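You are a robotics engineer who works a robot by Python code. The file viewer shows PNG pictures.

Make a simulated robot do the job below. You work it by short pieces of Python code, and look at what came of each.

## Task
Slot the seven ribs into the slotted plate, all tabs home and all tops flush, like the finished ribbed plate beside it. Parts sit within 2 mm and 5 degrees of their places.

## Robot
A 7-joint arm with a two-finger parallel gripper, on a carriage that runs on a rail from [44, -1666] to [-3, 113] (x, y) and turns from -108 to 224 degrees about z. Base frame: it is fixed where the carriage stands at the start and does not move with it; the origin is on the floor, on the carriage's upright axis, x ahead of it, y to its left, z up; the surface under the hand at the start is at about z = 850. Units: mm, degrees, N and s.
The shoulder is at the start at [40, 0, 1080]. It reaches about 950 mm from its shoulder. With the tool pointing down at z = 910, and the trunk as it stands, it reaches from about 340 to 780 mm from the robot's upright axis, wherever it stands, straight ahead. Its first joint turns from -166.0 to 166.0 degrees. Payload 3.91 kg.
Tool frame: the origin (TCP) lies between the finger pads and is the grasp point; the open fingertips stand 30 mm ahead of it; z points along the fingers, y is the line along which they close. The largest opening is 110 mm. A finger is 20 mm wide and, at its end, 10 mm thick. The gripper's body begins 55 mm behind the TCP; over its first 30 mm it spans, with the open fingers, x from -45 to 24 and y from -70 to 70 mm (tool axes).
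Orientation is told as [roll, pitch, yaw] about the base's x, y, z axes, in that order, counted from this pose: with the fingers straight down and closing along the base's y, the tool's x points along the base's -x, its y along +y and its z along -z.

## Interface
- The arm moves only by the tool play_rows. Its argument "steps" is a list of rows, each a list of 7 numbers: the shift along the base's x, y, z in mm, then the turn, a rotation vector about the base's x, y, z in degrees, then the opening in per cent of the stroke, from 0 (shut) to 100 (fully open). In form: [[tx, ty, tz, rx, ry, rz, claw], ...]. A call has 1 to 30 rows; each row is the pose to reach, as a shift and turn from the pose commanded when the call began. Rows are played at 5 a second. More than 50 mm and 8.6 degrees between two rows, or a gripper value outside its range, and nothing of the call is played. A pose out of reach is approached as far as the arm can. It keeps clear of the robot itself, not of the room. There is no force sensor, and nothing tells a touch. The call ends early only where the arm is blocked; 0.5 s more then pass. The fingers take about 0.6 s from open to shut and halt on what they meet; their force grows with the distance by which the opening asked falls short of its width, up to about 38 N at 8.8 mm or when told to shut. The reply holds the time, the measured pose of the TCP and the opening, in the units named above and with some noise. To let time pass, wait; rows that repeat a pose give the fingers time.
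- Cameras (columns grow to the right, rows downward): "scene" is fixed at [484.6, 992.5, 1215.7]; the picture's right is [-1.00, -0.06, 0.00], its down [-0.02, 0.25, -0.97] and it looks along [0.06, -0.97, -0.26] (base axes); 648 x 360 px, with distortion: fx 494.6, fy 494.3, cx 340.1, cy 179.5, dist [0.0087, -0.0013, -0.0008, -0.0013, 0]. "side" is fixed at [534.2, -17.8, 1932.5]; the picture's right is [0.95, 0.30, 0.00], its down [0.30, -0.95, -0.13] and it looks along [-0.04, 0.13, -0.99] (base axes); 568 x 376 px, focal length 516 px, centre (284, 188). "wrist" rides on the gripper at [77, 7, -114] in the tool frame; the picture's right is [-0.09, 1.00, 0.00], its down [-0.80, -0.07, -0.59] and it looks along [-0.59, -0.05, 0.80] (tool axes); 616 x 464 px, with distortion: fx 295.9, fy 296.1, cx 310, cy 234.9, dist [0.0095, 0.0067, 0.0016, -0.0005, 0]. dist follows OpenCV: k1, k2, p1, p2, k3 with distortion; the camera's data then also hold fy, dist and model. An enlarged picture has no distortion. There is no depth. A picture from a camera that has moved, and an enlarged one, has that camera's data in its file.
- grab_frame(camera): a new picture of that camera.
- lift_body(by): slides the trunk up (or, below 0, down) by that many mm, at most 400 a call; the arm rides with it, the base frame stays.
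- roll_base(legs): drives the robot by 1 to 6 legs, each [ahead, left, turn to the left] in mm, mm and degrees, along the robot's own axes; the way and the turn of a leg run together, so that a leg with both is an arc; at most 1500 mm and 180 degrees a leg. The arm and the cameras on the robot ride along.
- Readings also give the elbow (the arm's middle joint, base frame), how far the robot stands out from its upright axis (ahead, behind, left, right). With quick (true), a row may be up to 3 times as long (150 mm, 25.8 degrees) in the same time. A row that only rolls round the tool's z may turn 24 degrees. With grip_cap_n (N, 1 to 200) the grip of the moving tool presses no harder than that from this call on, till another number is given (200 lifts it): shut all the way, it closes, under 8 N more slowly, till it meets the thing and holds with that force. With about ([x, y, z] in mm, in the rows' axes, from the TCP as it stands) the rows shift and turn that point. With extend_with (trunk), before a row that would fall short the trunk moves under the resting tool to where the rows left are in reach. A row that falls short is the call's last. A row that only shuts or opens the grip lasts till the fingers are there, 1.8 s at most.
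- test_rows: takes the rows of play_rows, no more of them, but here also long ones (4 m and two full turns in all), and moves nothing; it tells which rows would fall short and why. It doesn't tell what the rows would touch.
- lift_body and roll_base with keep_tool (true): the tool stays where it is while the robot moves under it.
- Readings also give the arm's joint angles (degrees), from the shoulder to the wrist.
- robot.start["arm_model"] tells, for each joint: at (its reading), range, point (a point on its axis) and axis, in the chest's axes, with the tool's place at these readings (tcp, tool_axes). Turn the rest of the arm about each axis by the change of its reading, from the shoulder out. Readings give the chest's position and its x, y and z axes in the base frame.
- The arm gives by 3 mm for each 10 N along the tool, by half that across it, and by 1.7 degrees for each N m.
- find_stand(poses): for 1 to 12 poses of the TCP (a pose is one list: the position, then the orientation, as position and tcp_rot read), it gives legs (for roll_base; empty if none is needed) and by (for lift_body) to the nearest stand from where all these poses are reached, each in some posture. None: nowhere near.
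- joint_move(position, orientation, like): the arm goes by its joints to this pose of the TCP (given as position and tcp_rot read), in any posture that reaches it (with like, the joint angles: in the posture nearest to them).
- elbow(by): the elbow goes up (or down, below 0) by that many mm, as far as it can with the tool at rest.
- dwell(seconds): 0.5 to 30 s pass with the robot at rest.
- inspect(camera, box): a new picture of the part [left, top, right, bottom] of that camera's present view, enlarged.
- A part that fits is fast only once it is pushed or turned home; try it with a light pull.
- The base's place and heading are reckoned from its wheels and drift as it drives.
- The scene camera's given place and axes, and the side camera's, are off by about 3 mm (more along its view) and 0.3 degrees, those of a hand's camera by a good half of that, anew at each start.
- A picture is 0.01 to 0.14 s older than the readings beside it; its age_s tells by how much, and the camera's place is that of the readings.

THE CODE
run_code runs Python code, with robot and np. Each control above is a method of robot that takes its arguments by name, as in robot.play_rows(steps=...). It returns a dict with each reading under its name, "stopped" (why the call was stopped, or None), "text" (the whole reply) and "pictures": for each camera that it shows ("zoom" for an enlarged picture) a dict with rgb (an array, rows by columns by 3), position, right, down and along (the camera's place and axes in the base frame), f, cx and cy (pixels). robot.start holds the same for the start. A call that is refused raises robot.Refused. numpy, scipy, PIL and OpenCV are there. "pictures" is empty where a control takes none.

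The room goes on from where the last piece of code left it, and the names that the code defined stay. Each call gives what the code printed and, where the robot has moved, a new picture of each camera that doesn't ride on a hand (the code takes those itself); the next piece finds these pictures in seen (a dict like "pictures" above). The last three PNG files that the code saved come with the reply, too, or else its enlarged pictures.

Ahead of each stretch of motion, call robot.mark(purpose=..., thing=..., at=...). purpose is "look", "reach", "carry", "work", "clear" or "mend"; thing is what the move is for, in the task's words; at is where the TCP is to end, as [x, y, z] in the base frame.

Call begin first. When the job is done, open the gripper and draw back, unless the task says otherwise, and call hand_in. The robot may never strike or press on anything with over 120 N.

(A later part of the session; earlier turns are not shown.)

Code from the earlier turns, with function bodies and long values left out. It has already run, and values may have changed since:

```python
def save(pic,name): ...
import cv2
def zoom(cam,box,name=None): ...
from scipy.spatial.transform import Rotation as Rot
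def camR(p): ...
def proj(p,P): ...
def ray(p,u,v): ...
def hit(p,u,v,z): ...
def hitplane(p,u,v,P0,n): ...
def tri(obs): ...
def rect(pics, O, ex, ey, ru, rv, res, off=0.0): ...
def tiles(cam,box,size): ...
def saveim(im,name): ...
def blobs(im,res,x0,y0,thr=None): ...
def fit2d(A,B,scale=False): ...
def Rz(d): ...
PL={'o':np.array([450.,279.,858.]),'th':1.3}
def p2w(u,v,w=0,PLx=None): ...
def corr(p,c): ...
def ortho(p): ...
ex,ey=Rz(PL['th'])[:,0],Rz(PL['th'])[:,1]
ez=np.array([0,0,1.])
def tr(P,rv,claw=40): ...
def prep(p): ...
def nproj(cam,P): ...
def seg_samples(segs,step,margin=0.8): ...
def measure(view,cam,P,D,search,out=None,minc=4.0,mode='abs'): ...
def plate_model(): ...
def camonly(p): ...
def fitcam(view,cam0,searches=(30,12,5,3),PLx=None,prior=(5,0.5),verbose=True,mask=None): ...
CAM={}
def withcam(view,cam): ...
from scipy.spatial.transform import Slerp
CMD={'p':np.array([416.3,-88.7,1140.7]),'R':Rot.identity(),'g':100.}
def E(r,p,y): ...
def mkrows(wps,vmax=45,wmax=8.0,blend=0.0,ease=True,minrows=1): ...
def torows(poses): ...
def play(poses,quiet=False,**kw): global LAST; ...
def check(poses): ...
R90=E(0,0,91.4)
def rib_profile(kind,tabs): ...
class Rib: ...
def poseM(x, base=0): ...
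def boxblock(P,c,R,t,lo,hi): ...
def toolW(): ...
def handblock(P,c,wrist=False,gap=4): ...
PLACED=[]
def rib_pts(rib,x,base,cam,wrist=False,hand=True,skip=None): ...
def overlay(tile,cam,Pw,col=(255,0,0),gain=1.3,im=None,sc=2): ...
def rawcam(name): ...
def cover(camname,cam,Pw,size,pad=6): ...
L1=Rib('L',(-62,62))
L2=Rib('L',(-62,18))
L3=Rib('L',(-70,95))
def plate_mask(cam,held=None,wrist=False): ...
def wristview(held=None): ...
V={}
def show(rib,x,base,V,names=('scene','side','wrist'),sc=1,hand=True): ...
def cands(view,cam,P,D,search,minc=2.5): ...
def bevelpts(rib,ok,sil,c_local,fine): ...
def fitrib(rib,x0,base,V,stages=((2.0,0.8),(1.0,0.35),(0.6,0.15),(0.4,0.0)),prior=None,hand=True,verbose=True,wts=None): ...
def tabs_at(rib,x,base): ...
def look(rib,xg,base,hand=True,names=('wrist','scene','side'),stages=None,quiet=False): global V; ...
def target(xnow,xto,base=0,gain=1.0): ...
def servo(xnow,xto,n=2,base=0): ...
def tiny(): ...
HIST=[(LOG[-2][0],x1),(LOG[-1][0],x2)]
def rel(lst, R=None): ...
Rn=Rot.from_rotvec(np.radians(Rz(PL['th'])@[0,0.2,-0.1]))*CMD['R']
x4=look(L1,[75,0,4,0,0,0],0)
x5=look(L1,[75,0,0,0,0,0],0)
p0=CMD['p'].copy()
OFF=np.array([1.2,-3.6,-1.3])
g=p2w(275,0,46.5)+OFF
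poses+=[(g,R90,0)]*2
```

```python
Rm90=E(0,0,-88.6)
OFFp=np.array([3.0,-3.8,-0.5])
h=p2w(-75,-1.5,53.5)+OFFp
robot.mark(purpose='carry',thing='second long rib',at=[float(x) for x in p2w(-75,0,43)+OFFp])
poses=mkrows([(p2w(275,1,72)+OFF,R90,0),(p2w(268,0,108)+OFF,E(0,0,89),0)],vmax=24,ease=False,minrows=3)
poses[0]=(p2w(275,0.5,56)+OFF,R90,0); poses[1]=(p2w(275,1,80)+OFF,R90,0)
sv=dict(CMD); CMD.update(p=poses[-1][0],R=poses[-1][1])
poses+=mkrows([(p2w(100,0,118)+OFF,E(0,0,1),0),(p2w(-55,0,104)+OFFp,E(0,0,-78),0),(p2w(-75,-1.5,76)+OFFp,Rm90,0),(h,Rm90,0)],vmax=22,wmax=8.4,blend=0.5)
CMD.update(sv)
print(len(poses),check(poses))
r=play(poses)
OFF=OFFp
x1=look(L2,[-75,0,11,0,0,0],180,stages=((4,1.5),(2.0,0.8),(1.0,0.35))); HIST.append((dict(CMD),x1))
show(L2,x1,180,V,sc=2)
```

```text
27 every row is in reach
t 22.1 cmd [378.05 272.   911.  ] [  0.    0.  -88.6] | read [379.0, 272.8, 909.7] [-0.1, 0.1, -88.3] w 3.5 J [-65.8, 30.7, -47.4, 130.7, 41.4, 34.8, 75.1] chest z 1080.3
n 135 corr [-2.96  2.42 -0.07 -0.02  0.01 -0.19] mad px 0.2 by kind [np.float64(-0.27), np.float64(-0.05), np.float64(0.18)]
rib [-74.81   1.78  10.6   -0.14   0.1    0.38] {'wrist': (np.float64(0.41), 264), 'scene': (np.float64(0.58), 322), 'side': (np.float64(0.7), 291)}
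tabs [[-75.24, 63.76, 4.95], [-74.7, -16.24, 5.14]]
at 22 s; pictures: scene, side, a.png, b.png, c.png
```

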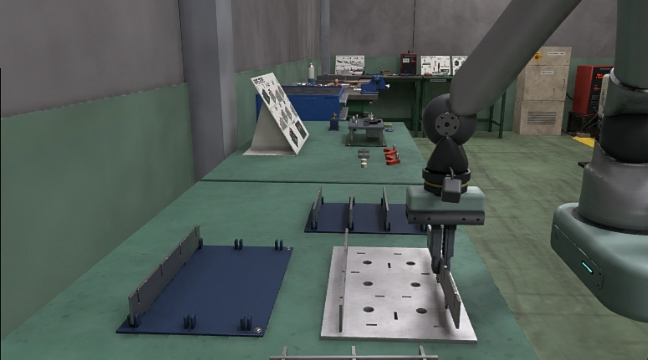

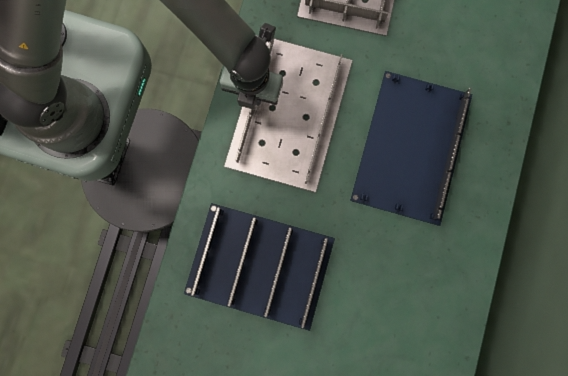

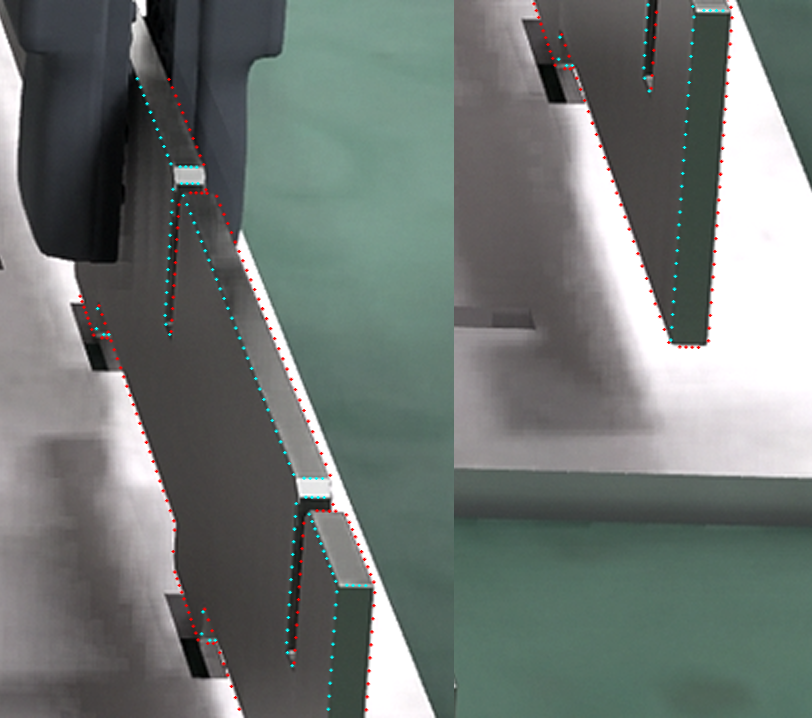

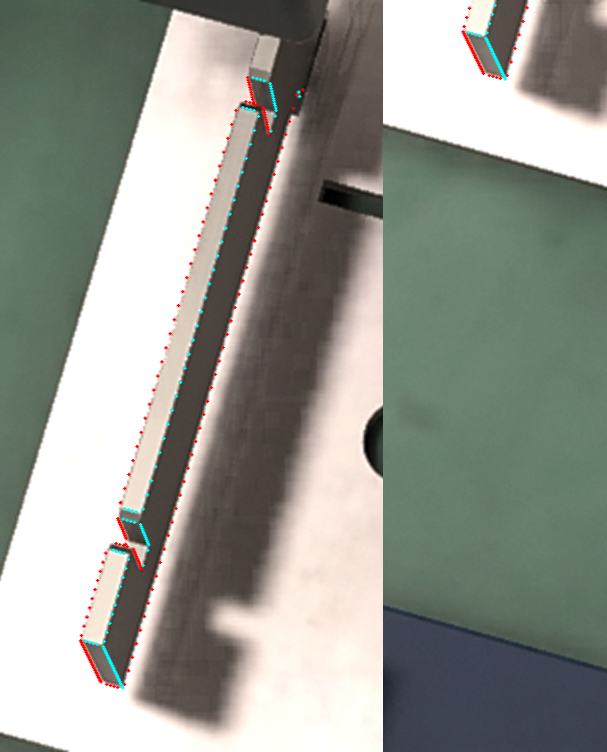

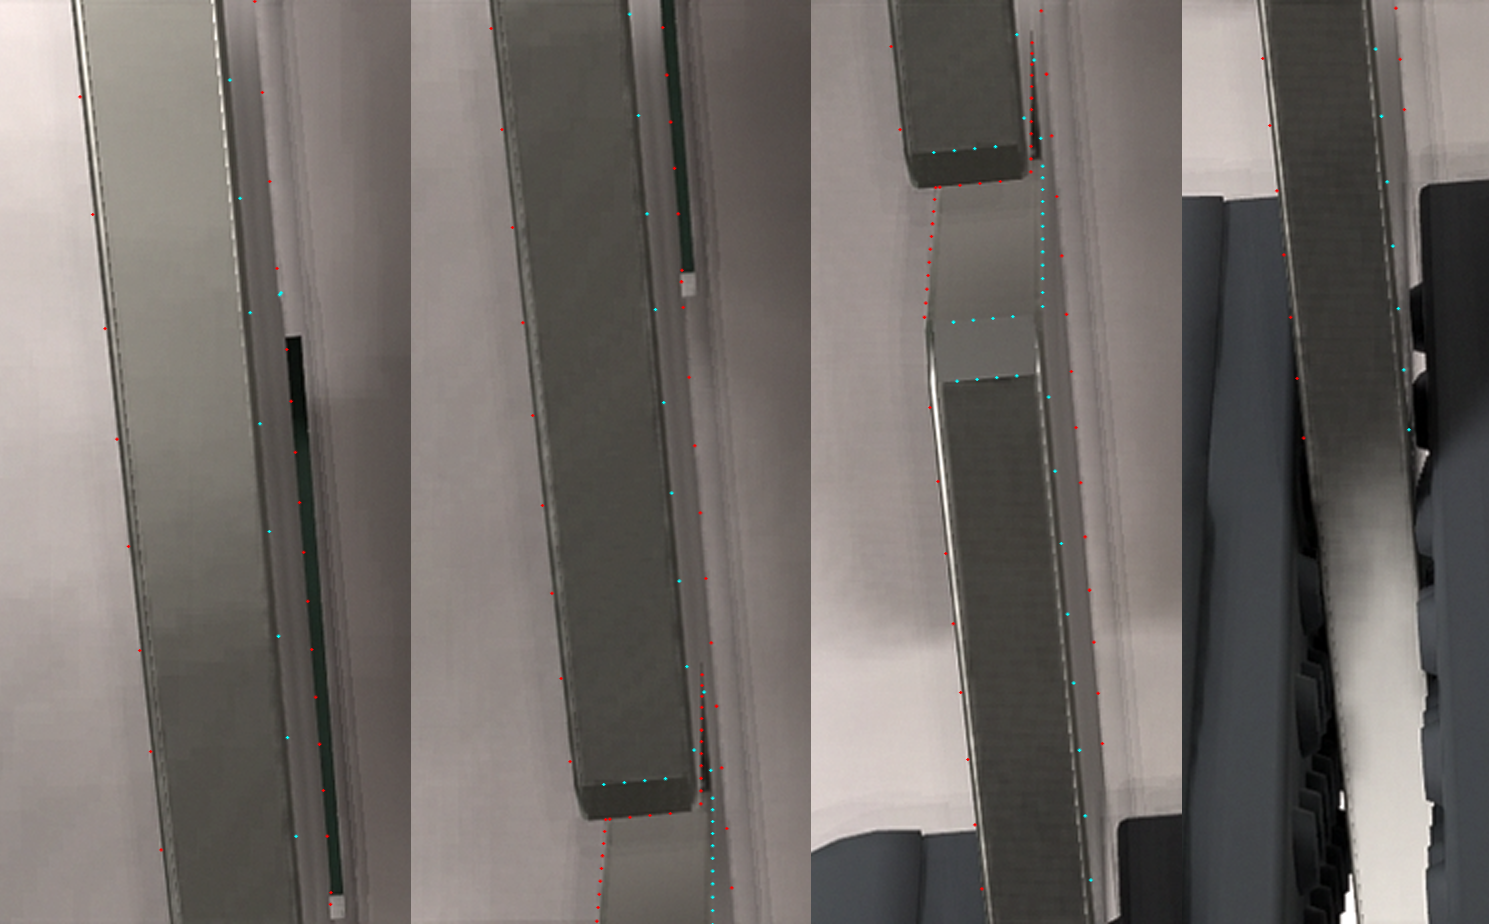

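```python
p,R=target(x1,[-74.9,0.4,6.5,0,0,0.08],180)
p2,R2=target(x1,[-74.9,0.4,3.8,0,0,0.08],180)
play([(p,R,0),(p2,R2,0)])
x2=look(L2,[-75,0,5,0,0,0],180); HIST.append((dict(CMD),x2)); tiny()
```

```text
t 22.8 cmd [377.9  270.51 904.19] [  0.1    0.14 -88.9 ] | read [378.0, 270.0, 903.4] [-0.2, 0.2, -88.6] w 3.5 J [-64.5, 31.3, -46.3, 130.8, 42.7, 34.1, 74.0] chest z 1080.4
n 128 corr [-3.16  2.02 -0.83 -0.04  0.03 -0.24] mad px 0.23 by kind [np.float64(-0.29), np.float64(-0.03), np.float64(0.18)]
rib [-74.68   0.01   4.43  -0.02   0.11  -0.01] {'wrist': (np.float64(0.4), 240), 'scene': (np.float64(0.57), 295), 'side': (np.float64(0.65), 290)}
tabs [[-74.68, 62.0, -1.1], [-74.69, -18.0, -1.06]]
at 23 s; pictures: scene, side
```

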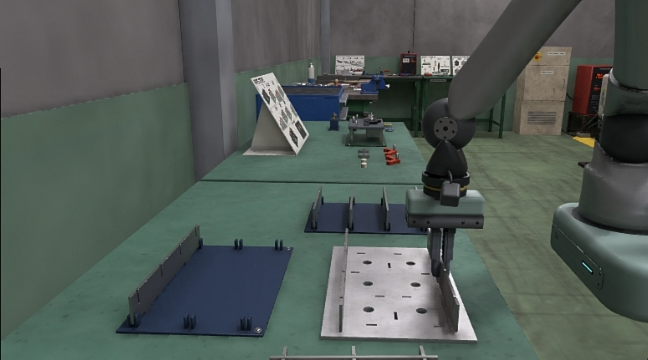

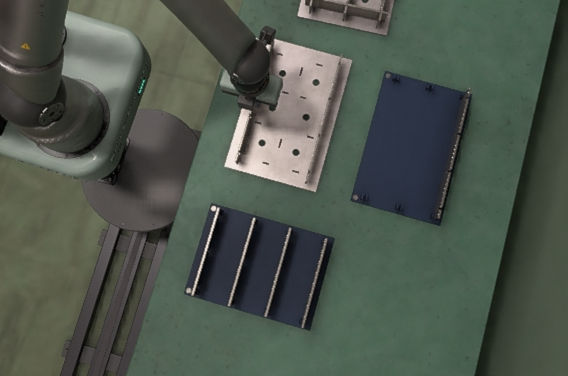

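```python
robot.mark(purpose='work',thing='second long rib',at=[float(x) for x in CMD['p']+[-0.4,0,-4.4]])
play(rel([(-0.4,0,-2.2),(-0.4,0,-4.8),(-0.4,0,-7.2)]))
x3=look(L2,[-75,0,0,0,0,0],180); HIST.append((dict(CMD),x3))
# holder gap of the far long rib
TT=tiles('scene',[110,285,160,340],(108,60))
a=rect(withcam(TT,CAM['scene']),p2w(0,138,0),ex,-ez,(335,365),(-25,8),0.03,0.5)
a=np.clip(a*3,0,255)
for u in range(336,365,2):
    cv2.line(a,(int((u-335)/.03),0),(int((u-335)/.03),15),(255,255,0),1); cv2.putText(a,str(u),(int((u-335)/.03)-12,28),0,0.45,(255,255,0),1)
for w_ in range(-6,25,2):
    cv2.line(a,(0,int((25-w_)/.03)),(15,int((25-w_)/.03)),(255,255,0),1); cv2.putText(a,str(w_),(18,int((25-w_)/.03)+4),0,0.45,(255,255,0),1)
saveim(a,'a.png')
TT=tiles('scene',[215,290,280,340],(108,60))
a=rect(withcam(TT,CAM['scene']),p2w(0,138,0),ex,-ez,(185,215),(-25,8),0.03,0.5)
a=np.clip(a*3,0,255)
for u in range(186,215,2):
    cv2.line(a,(int((u-185)/.03),0),(int((u-185)/.03),15),(255,255,0),1); cv2.putText(a,str(u),(int((u-185)/.03)-12,28),0,0.45,(255,255,0),1)
for w_ in range(-6,25,2):
    cv2.line(a,(0,int((25-w_)/.03)),(15,int((25-w_)/.03)),(255,255,0),1); cv2.putText(a,str(w_),(18,int((25-w_)/.03)+4),0,0.45,(255,255,0),1)
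saveim(a,'b.png')
```

```text
t 23.7 cmd [377.5  270.5  896.99] [  0.1    0.14 -88.9 ] | read [378.9, 270.8, 899.0] [-0.1, 0.1, -88.6] w 3.5 J [-63.9, 31.9, -45.5, 130.9, 43.4, 33.5, 73.5] chest z 1081.5
n 126 corr [-2.49  1.65  0.18  0.03  0.06 -0.23] mad px 0.27 by kind [np.float64(-0.36), np.float64(-0.03), np.float64(0.19)]
rib [-74.85  -0.02   0.06  -0.07   0.03  -0.09] {'wrist': (np.float64(0.43), 190), 'scene': (np.float64(0.56), 234), 'side': (np.float64(0.72), 235)}
tabs [[-74.75, 61.98, -5.52], [-74.88, -18.02, -5.42]]
at 24 s; pictures: scene, side, a.png, b.png
```

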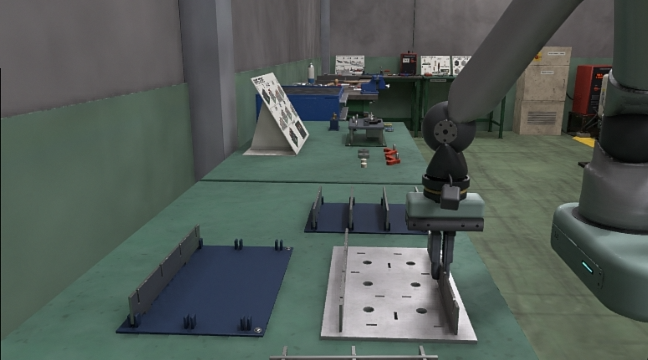

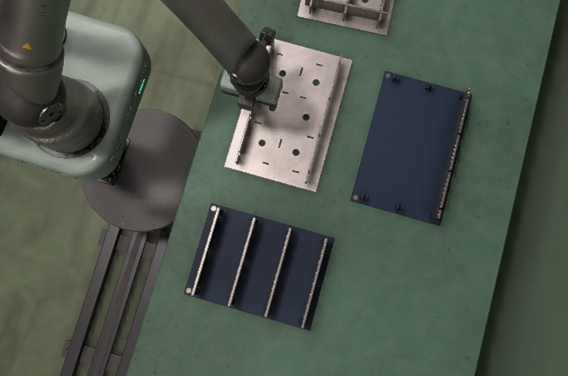

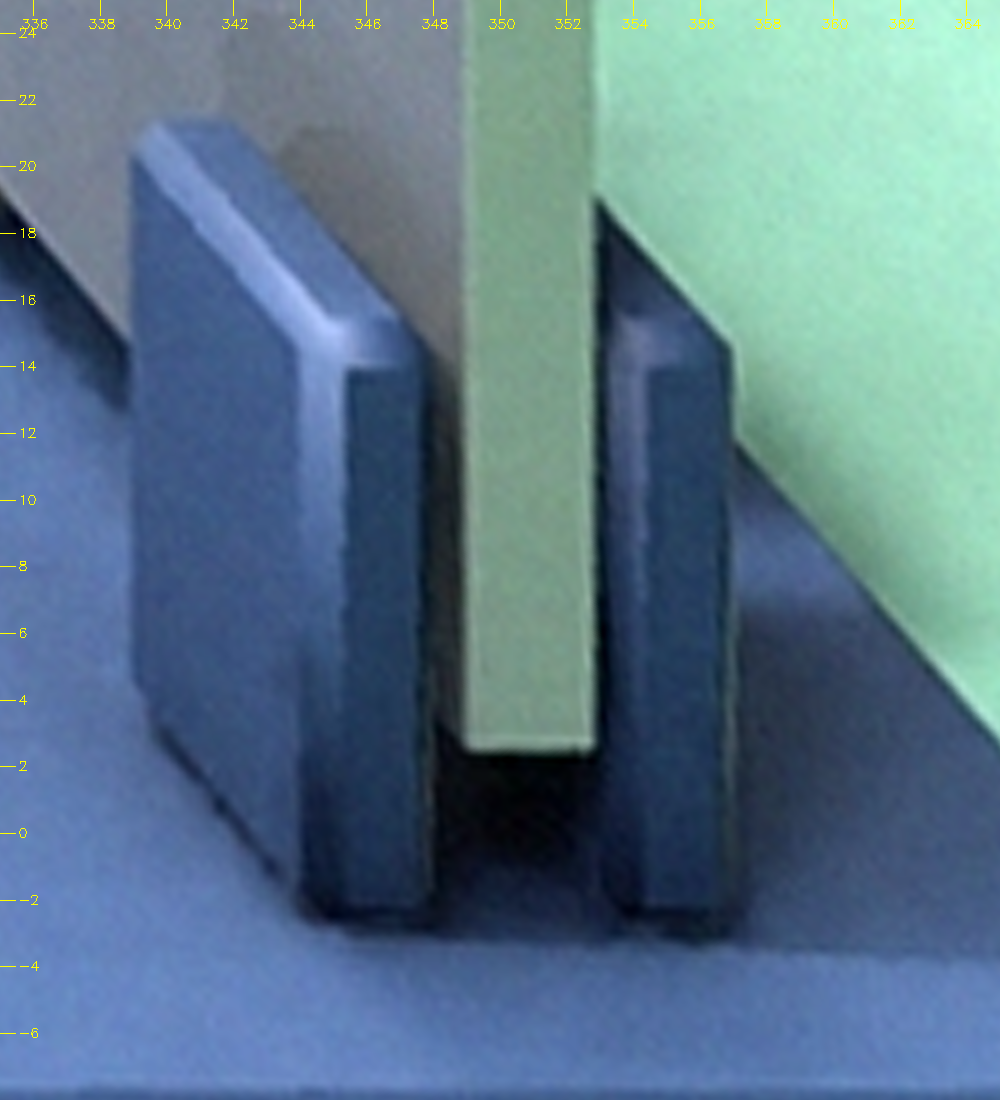

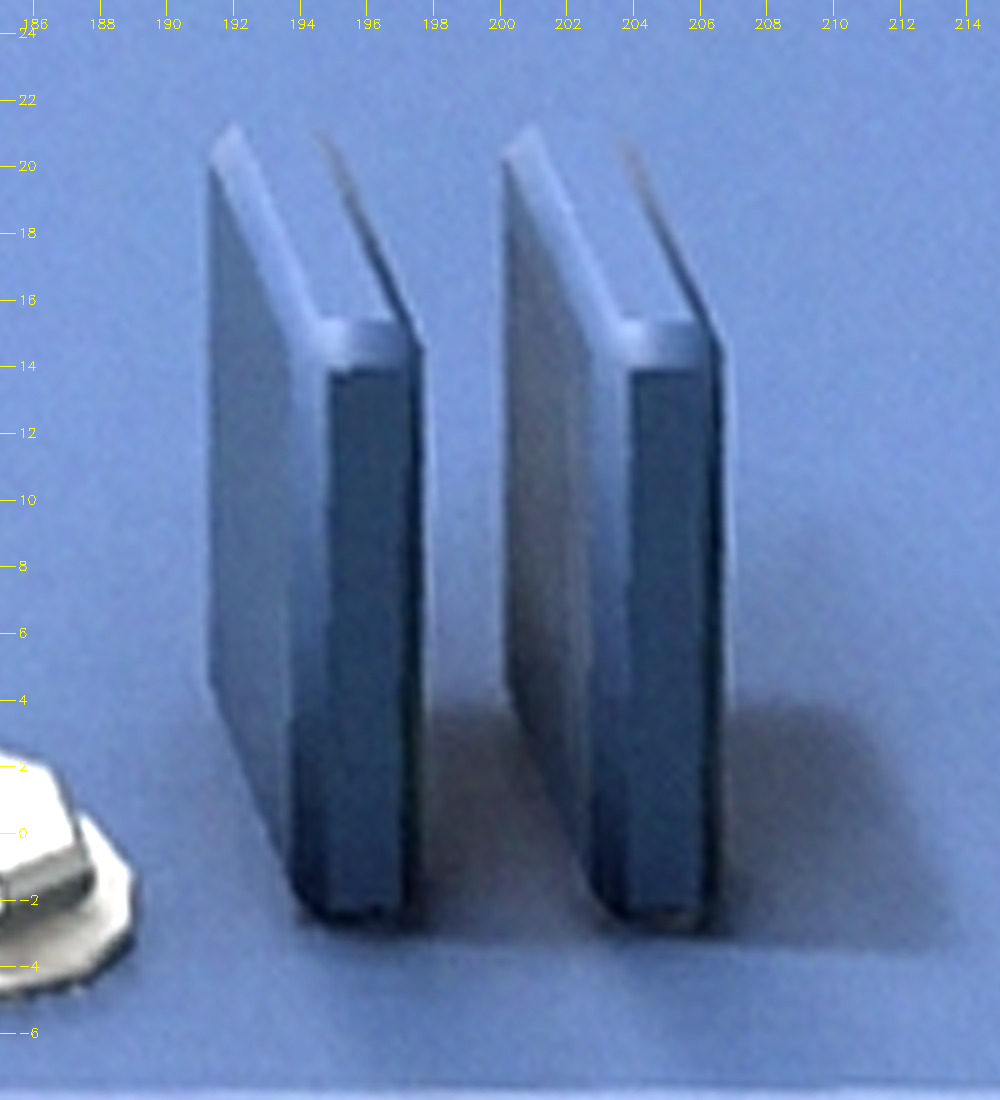

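```python
PLACED.append((L2,np.array([-75,0,0,0,0,0.]),180))
OFFf=np.array([0.5,-3.8,-0.5])
def farpose(lean,pitch,v=0,depth=14,up=0):
    R=Rot.from_euler('z',1.35,degrees=True)*Rot.from_euler('y',-lean,degrees=True)*Rot.from_euler('x',pitch,degrees=True)*Rot.from_euler('z',-90,degrees=True)
    z=R.apply([0,0,-1.]); upv=(Rot.from_euler('z',1.35,degrees=True)*Rot.from_euler('y',-lean,degrees=True)).apply([0,0,1.])
    wc=43.5-depth/2
    c=p2w(350-(wc-9.5)*np.tan(np.radians(4.8)),v,wc)+OFFf     # middle of the pad contact
    tcp=c-z*(30-depth/2/np.cos(np.radians(pitch)))+up*upv
    return tcp,R,tcp-205*z
for pitch in (15,20,25):
    for lean in (6.5,7,7.5,8,8.5,9):
        p,R,wr=farpose(lean,pitch)
        d=wr-np.array([-2.5,113,1080]); az=np.arctan2(d[1],d[0]); dist=np.linalg.norm(d-[40,0,0])
        print(pitch,lean,np.round(wr),round(dist,1),check([(p,R,20)])[:110])
```

```text
15 6.5 [ 775.  224. 1113.] 746.1 would fall short: row 1 (row 1: the arm is stretched; short by 5.0 mm and 0.0 degrees; no clear posture reache
15 7 [ 773.  224. 1112.] 744.2 every row is in reach
15 7.5 [ 771.  223. 1112.] 742.3 every row is in reach
15 8 [ 769.  223. 1112.] 740.4 every row is in reach
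15 8.5 [ 767.  223. 1112.] 738.5 every row is in reach
15 9 [ 765.  223. 1111.] 736.6 every row is in reach
20 6.5 [ 776.  205. 1106.] 744.4 every row is in reach
20 7 [ 774.  205. 1106.] 742.6 every row is in reach
20 7.5 [ 772.  205. 1106.] 740.7 every row is in reach
20 8 [ 770.  205. 1106.] 738.9 every row is in reach
20 8.5 [ 768.  205. 1105.] 737.0 every row is in reach
20 9 [ 767.  204. 1105.] 735.2 every row is in reach
25 6.5 [ 777.  187. 1099.] 743.5 every row is in reach
25 7 [ 775.  186. 1098.] 741.7 every row is in reach
25 7.5 [ 774.  186. 1098.] 739.9 every row is in reach
25 8 [ 772.  186. 1098.] 738.1 every row is in reach
25 8.5 [ 770.  186. 1098.] 736.3 every row is in reach
25 9 [ 768.  186. 1097.] 734.6 every row is in reach
at 24 s; pictures: scene, side
```

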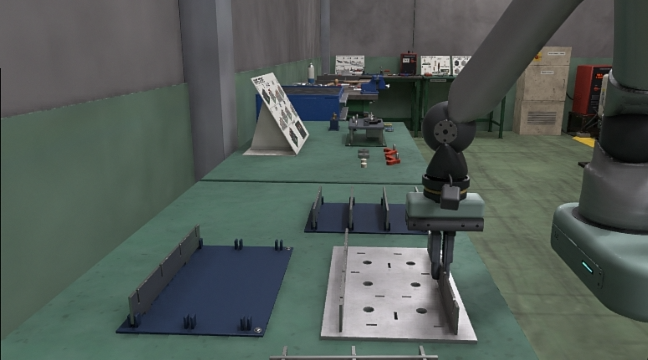

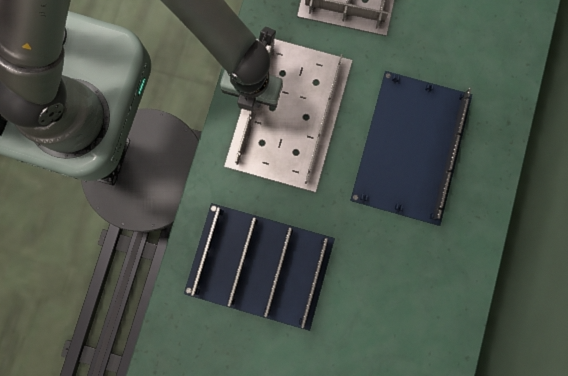

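```python
robot.mark(purpose='clear',thing='second long rib',at=[float(x) for x in p2w(-75,0,85)+OFF])
p0=CMD['p'].copy()
play([(p0+[0.2,0,2.5],CMD['R'],8),(p0+[0.3,0,4],CMD['R'],18)]+[(p0+[0.3,0,18],CMD['R'],22),(p0+[2,0,42],CMD['R'],22)],quiet=True)
LEAN,PITCH=7.7,20
gp,gR,_=farpose(LEAN,PITCH,0,14)
pp,_,_=farpose(LEAN,PITCH,0,14,up=26)
robot.mark(purpose='reach',thing='third long rib',at=[float(x) for x in gp])
mid=Slerp([0,1],Rot.concatenate([CMD['R'],gR]))
poses=mkrows([(p2w(-40,0,102)+OFF,mid(0.08),22),(p2w(270,-6,108)+OFFf,mid(0.92),22),(pp+[-12,0,12],gR,22),(pp,gR,22)],vmax=44,blend=0.3)
print(len(poses),check(poses))
r=play(poses)
OFF=OFFf
TC2=tiles('scene',[140,170,248,300],(108,60))
a=rect(withcam(TC2,CAM['scene']),p2w(0,5,0),ex,-ez,(300,390),(-130,-10),0.12,0.5)
a=np.clip(a*1.5,0,255)
for u in range(305,390,5):
    cv2.line(a,(int((u-300)/.12),0),(int((u-300)/.12),15),(255,255,0),1); cv2.putText(a,str(u),(int((u-300)/.12)-12,28),0,0.45,(255,255,0),1)
for w_ in range(20,130,10):
    cv2.line(a,(0,int((130-w_)/.12)),(15,int((130-w_)/.12)),(255,255,0),1); cv2.putText(a,str(w_),(18,int((130-w_)/.12)+4),0,0.45,(255,255,0),1)
# expected finger corners
Rt,tt=toolW(); gw=r['gripper_width']/2+0.6
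cs=np.array([[sx*10,sy*gw,z] for sx in (1,) for sy in (-1,1) for z in np.arange(-30,30.1,5)])@Rt.T+tt
cam=CAM['scene']; Rp=Rz(PL['th'])
for c_ in cs:
    d=c_-cam['position']; s=np.dot(p2w(0,5,0)-cam['position'],ey)/np.dot(d,ey); q=(cam['position']+s*d-PL['o'])@Rp
    cv2.circle(a,(int((q[0]-300)/.12),int((130-q[2])/.12)),2,(255,0,0),-1)
saveim(a,'a.png')
w=robot.grab_frame(camera='wrist')['pictures']['wrist']; save(w,'b.png')
```

```text
11 every row is in reach
t 27.8 cmd [792.   275.23 940.77] [  8.19  19.81 -85.86] | read [793.8, 276.6, 941.9] [8.2, 19.6, -85.8] w 23.7 J [-13.4, 76.2, -33.9, 23.5, 53.3, 77.5, 84.6] chest z 1078.4
at 28 s; pictures: scene, side, a.png, b.png
```

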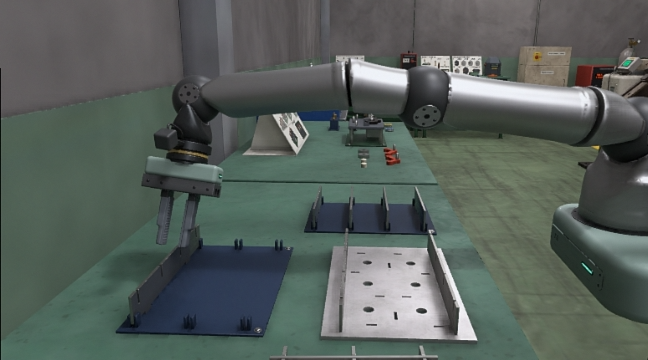

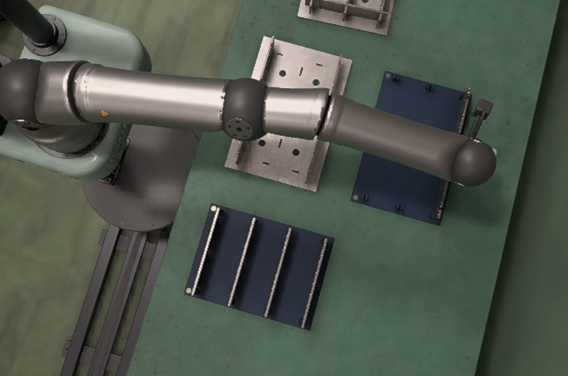

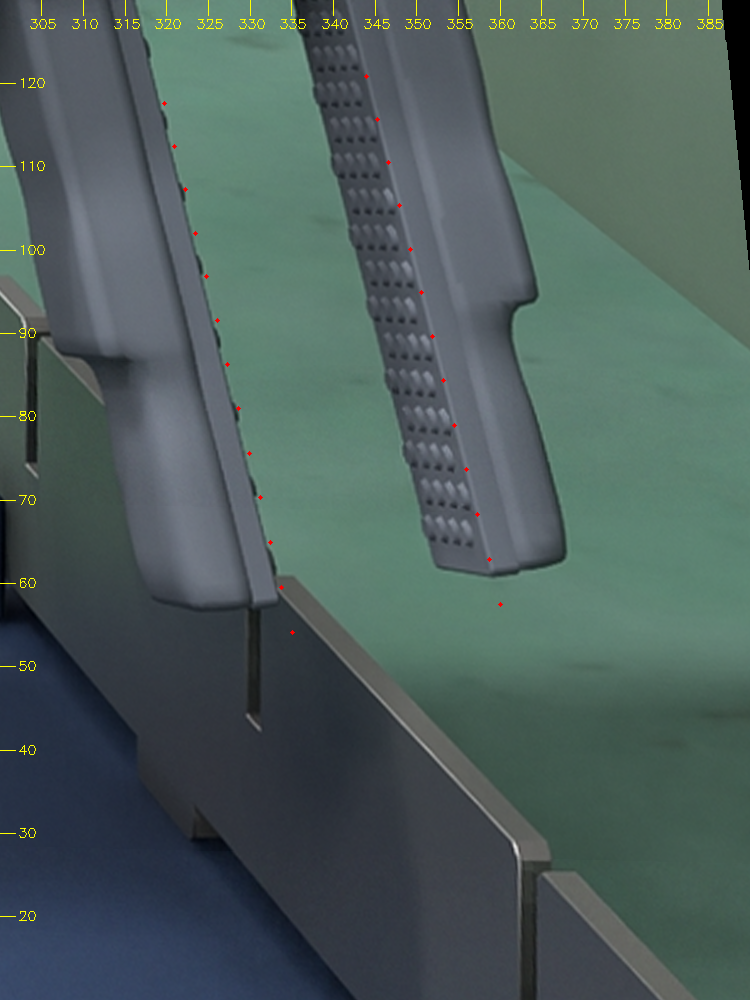

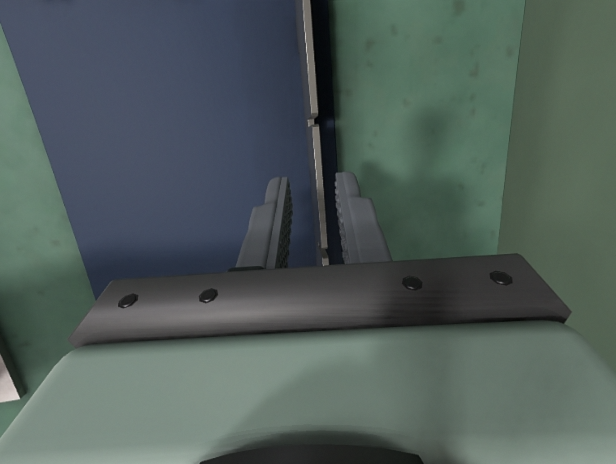

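```python
gp2,_,_=farpose(LEAN,PITCH,0,14,up=-2.5)
poses=mkrows([(gp2,gR,14)],vmax=14)+[(gp2,gR,0)]*2
print(check(poses))
r=play(poses)
x1=look(L3,[349.5,0,3.6,0,-4.5,0],0,names=('scene','side'),stages=((4,1.5),(2.0,0.8),(1.0,0.35)))
show(L3,x1,0,V,names=('scene',),sc=2)
zoom('scene',[105,215,213,335],'b');
zoom('wrist',[240,60,390,270],'c');
```

```text
every row is in reach
t 29.6 cmd [795.82 275.32 912.52] [  8.19  19.81 -85.86] | read [797.1, 275.7, 914.8] [7.9, 19.6, -85.9] w 3.9 J [-11.9, 80.4, -33.3, 18.6, 53.1, 77.1, 85.8] chest z 1078.3
rib [350.61   0.03   3.82  -0.    -5.9   -0.01] {'scene': (np.float64(0.49), 427), 'side': (np.float64(0.43), 217)}
tabs [[351.16, -69.97, -1.65], [351.19, 95.03, -1.65]]
b 3.00 times; it has an f, cx and cy of its own (359, 648, 3) 1481.7 864.7 -106.5
c 2.20 times; it has an f, cx and cy of its own (462, 616, 3) 652.3 296.8 384.7
at 30 s; pictures: scene, side, a.png, b.png, c.png
```

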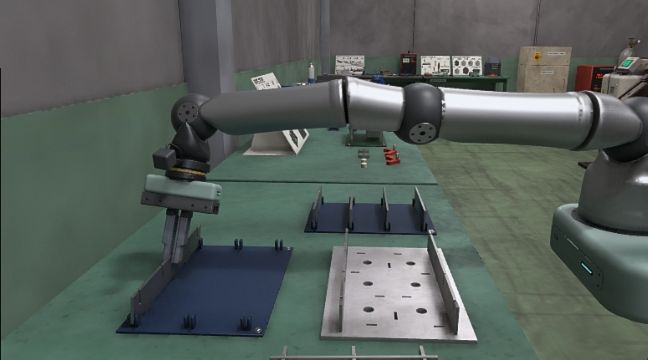

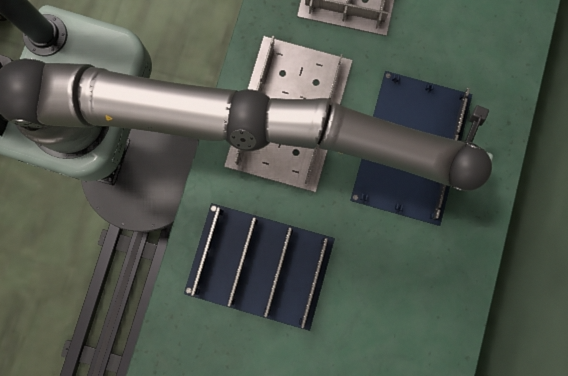

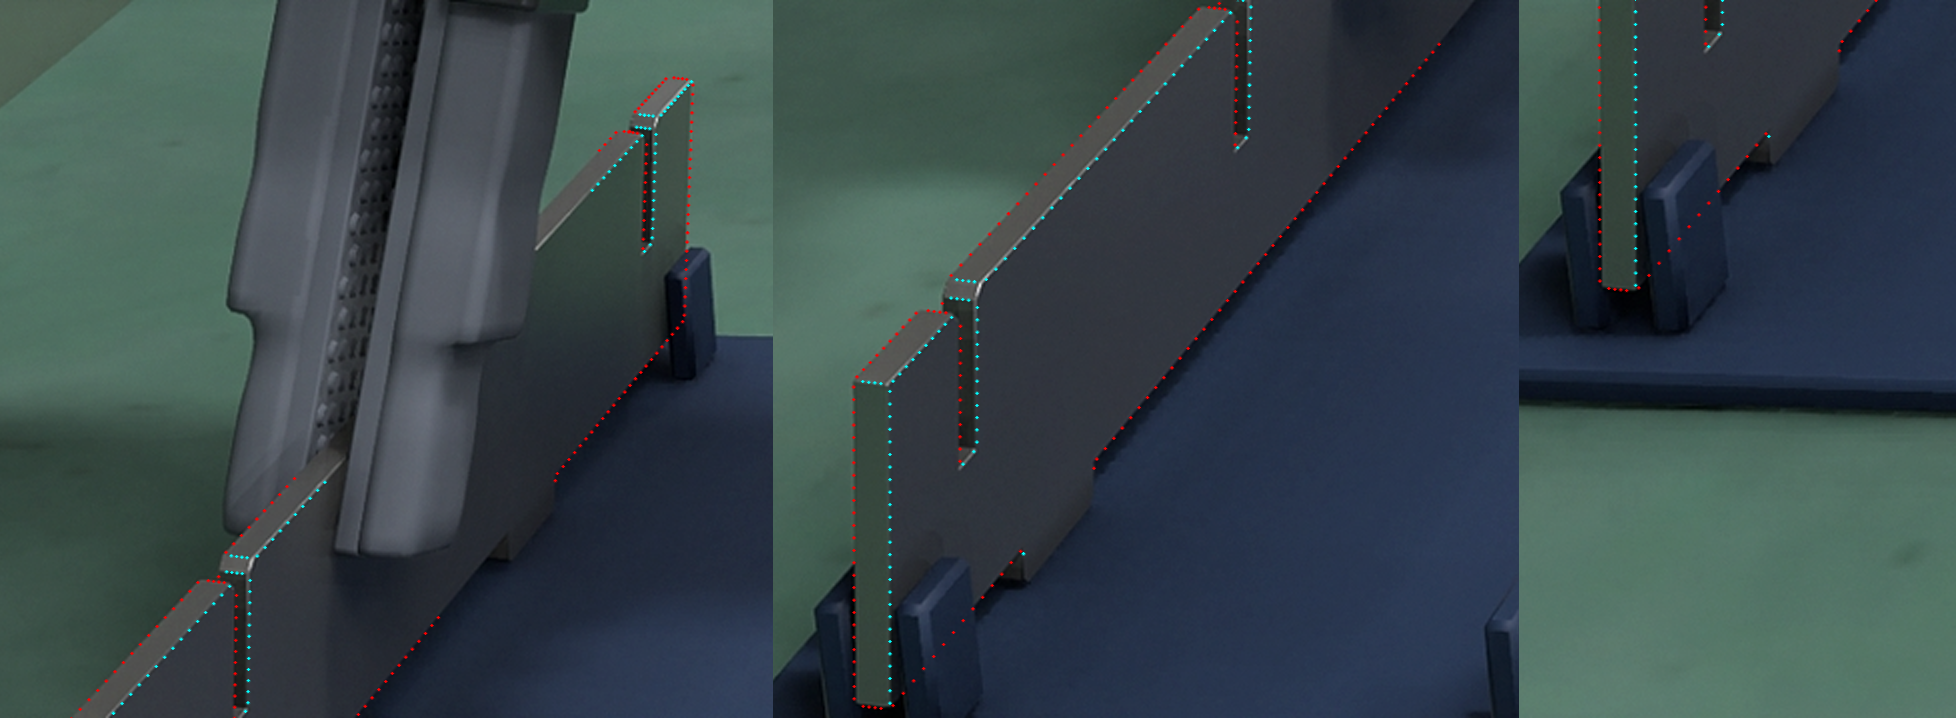

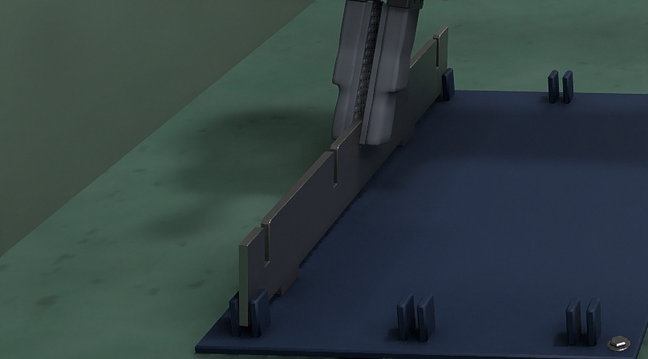

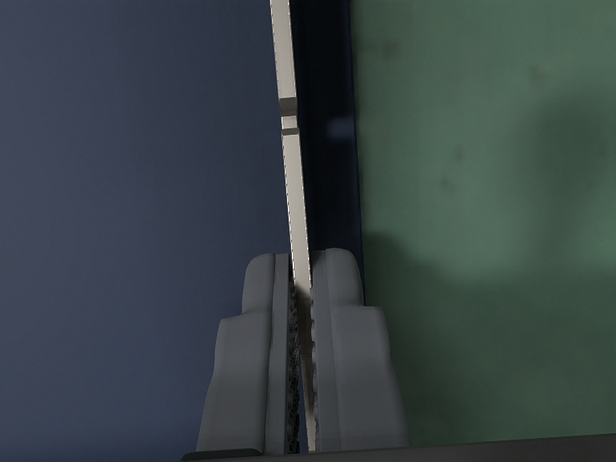

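```python
robot.mark(purpose='carry',thing='third long rib',at=[float(x) for x in p2w(0,-8,55)+OFFp])
poses=[(farpose(LEAN,PITCH,0,14,up=u)[0],gR,0) for u in (2,8,16,27)]
print(check(poses))
r=play(poses)
x1=look(L3,[348,0,32,0,-7.5,0],0,names=('scene','side'),stages=((5,2),(2.0,0.8),(1.0,0.35)))
show(L3,x1,0,V,names=('scene',),sc=1)
```

```text
every row is in reach
t 30.9 cmd [791.87 275.23 941.76] [  8.19  19.81 -85.86] | read [793.0, 271.3, 937.7] [7.8, 19.5, -85.6] w 3.8 J [-13.1, 76.3, -33.0, 24.1, 52.5, 77.2, 83.8] chest z 1079.6
rib [346.78   0.22  24.98   8.06  -7.06   1.1 ] {'scene': (np.float64(0.41), 484), 'side': (np.float64(0.53), 219)}
tabs [[349.39, -68.3, 9.87], [344.81, 95.04, 32.76]]
at 31 s; pictures: scene, side, a.png
```

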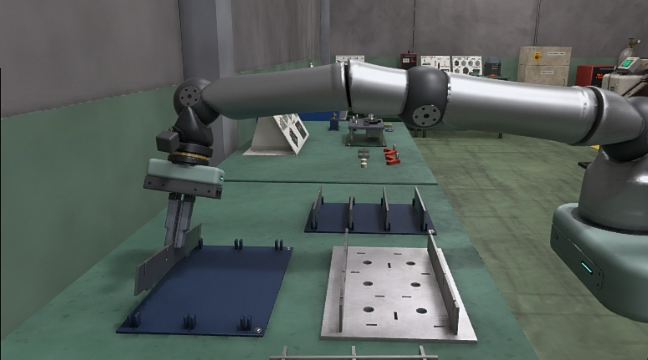

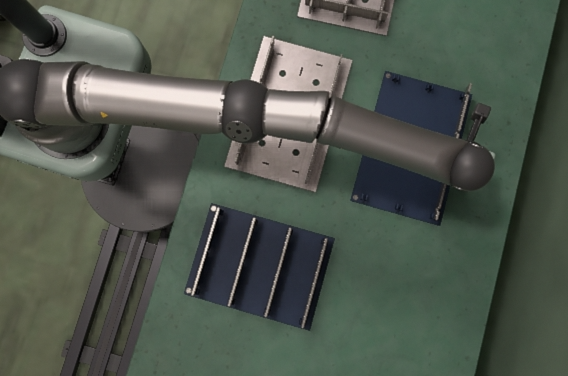

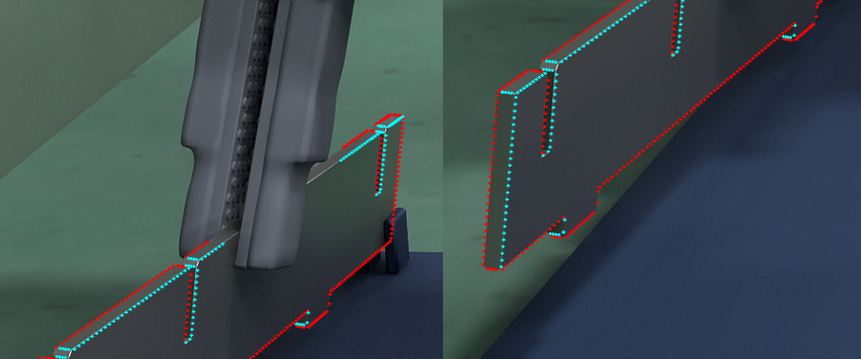

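```python
x1=look(L3,x1,0,names=('scene','side'))
zoom('scene',[160,215,232,265],'a');
zoom('side',[415,185,475,235],'b');
zoom('wrist',[240,60,390,270],'c');
print(LAST['text'])
```

```text
rib [346.77   0.22  24.98   8.07  -7.07   1.1 ] {'scene': (np.float64(0.41), 484), 'side': (np.float64(0.52), 219)}
tabs [[349.38, -68.29, 9.85], [344.79, 95.04, 32.77]]
a 7.19 times; it has an f, cx and cy of its own (359, 648, 3) 3555.4 1357.9 -255.4
b 7.52 times; it has an f, cx and cy of its own (376, 568, 3) 3884.3 -926.7 22.6
c 2.20 times; it has an f, cx and cy of its own (462, 616, 3) 652.3 296.8 384.7
t: 30.9
position: [793.0, 271.3, 937.7]
tcp_rot: [7.8, 19.5, -85.6]
gripper_width: 3.8
joint angles: [-13.1, 76.3, -33.0, 24.1, 52.5, 77.2, 83.8]
elbow: [406.3, 181.0, 1139.7]
joints allow a turn about the tool's z of: [90.0, -260.0]
trunk travel left (down, up): [-525.0, 65.0]
robot x, y, heading: [-0.8, 112.8, -0.1]
stands out: [847.0, 209.0, 242.0, 1993.0]
chest position: [-1.9, 113.3, 1079.6]
chest axes: [[1.0, 0.0018, -0.0007], [-0.0018, 1.0, 0.0008], [0.0007, -0.0008, 1.0]]
at 31 s; pictures: a.png, b.png, c.png
```

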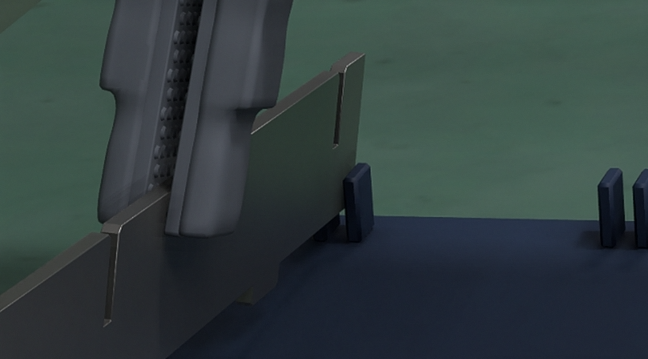

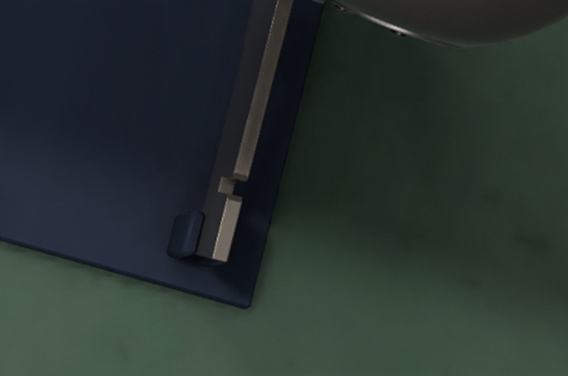

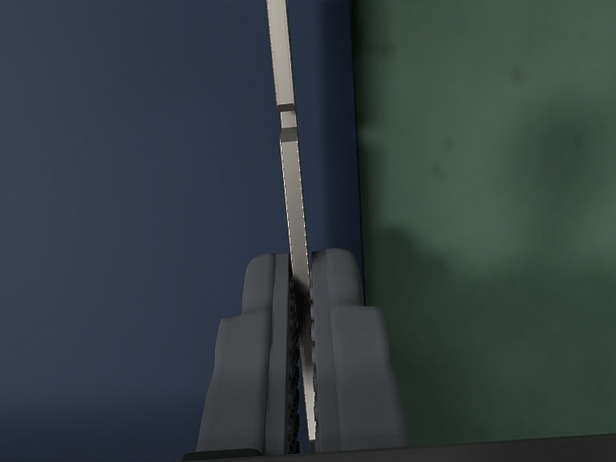

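```python
Rr,tr_=poseM(x1); nrm=Rr[:,0]
d=ey*21+ez*7.5; d=d-nrm*np.dot(d,nrm)
p0=CMD['p'].copy()
robot.mark(purpose='mend',thing='third long rib',at=[float(x) for x in p0+d])
poses=[(p0+d*f,gR,0) for f in (0.15,0.4,0.7,1.0)]
print(d,check(poses))
r=play(poses)
xg=x1+[-1,22,9,0,0,0]
x2=look(L3,xg,0,names=('scene','side'),stages=((5,2),(2.0,0.8),(1.0,0.35)))
show(L3,x2,0,V,names=('scene',),sc=1)
zoom('scene',[150,215,232,275],'b');
```

```text
[-1.61752157 20.95661288  7.35731737] every row is in reach
t 32.2 cmd [790.25 296.18 949.11] [  8.19  19.81 -85.86] | read [789.5, 297.0, 948.4] [8.2, 19.7, -85.8] w 3.3 J [-15.0, 75.3, -32.9, 24.1, 52.2, 77.1, 86.1] chest z 1079.2
rib [344.82  27.78  36.87   9.21  -7.91   0.63] {'scene': (np.float64(0.39), 489), 'side': (np.float64(0.49), 225)}
tabs [[347.11, -40.43, 20.37], [343.48, 122.43, 46.57]]
b 5.99 times; it has an f, cx and cy of its own (359, 648, 3) 2961.2 1214.6 -212.8
at 32 s; pictures: scene, side, a.png, b.png
```

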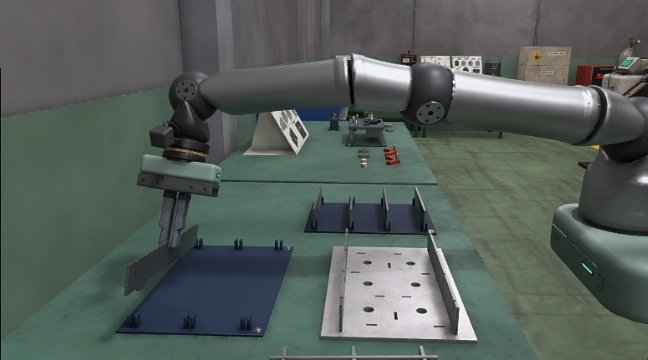

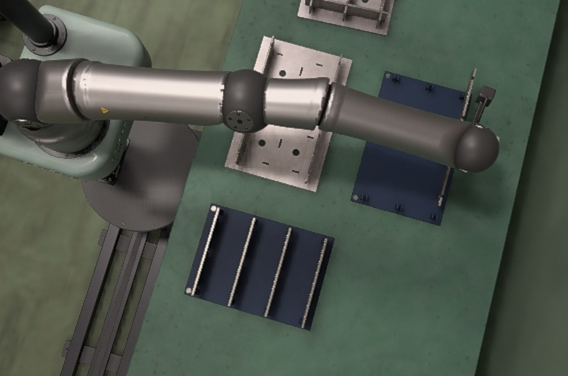

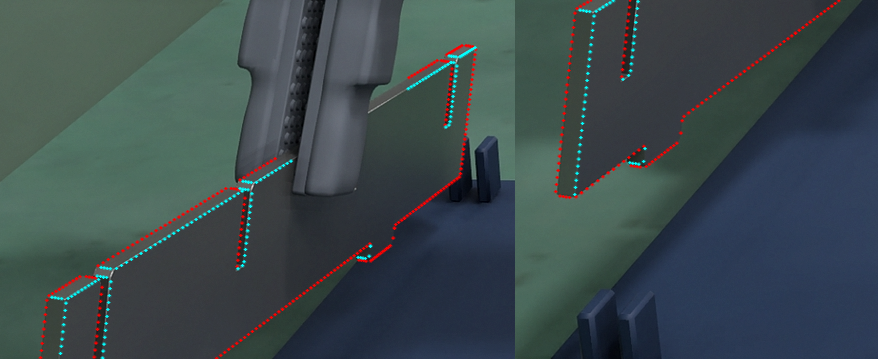

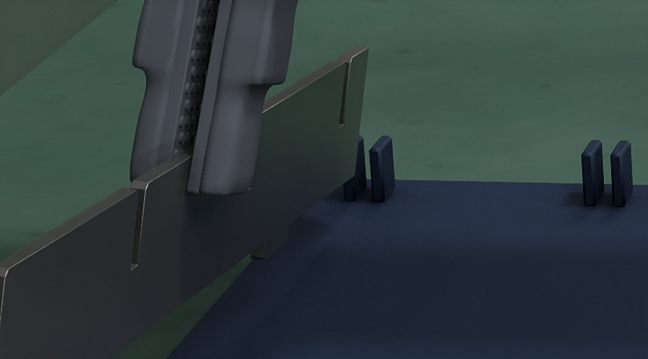

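```python
def wp(xn,xt,base,dx=(0,0,0)):
    p,R=target(xn,xt,base); return (p+np.array(dx,float),R,0)
wps=[wp(x2,[322,24,54,7.5,-7.2,0.5],0),wp(x2,[200,10,68,2.5,-2.5,0],0,(1,0,0)),wp(x2,[30,0,64,0,0,0],0,(2,0,0)),wp(x2,[0,0,42,0,0,0],0,(2,0,0)),wp(x2,[0,0,12.5,0,0,0],0,(2,0,0))]
robot.mark(purpose='carry',thing='third long rib',at=[float(x) for x in wps[-1][0]-[0,0,12]])
poses=mkrows(wps,vmax=32,blend=0.35)
print(len(poses),check(poses))
r=play(poses)
OFF=np.array([2.6,-3.8,-0.5])
x1=look(L3,[0,0,12.5,0,0,0],0,stages=((5,2),(2.0,0.8),(1.0,0.35))); HIST.append((dict(CMD),x1))
show(L3,x1,0,V,sc=2)
```

```text
13 every row is in reach
t 35.4 cmd [455.55 269.74 926.49] [ -0.24  10.78 -88.73] | read [455.8, 270.1, 925.9] [0.1, 11.0, -88.7] w 3.3 J [-49.1, 32.7, -40.7, 119.6, 49.2, 43.4, 63.1] chest z 1081.4
n 210 corr [-2.96  0.46  0.01 -0.12  0.05 -0.12] mad px 0.22 by kind [np.float64(-0.33), np.float64(0.0), np.float64(0.15)]
rib [-0.46  7.22 -0.91  4.72  9.54 -0.43] {'wrist': (np.float64(0.16), 262), 'scene': (np.float64(0.22), 300), 'side': (np.float64(0.35), 164)}
tabs [[-2.37, -62.09, -12.0], [-0.01, 102.35, 1.4]]
at 35 s; pictures: scene, side, a.png, b.png, c.png
```

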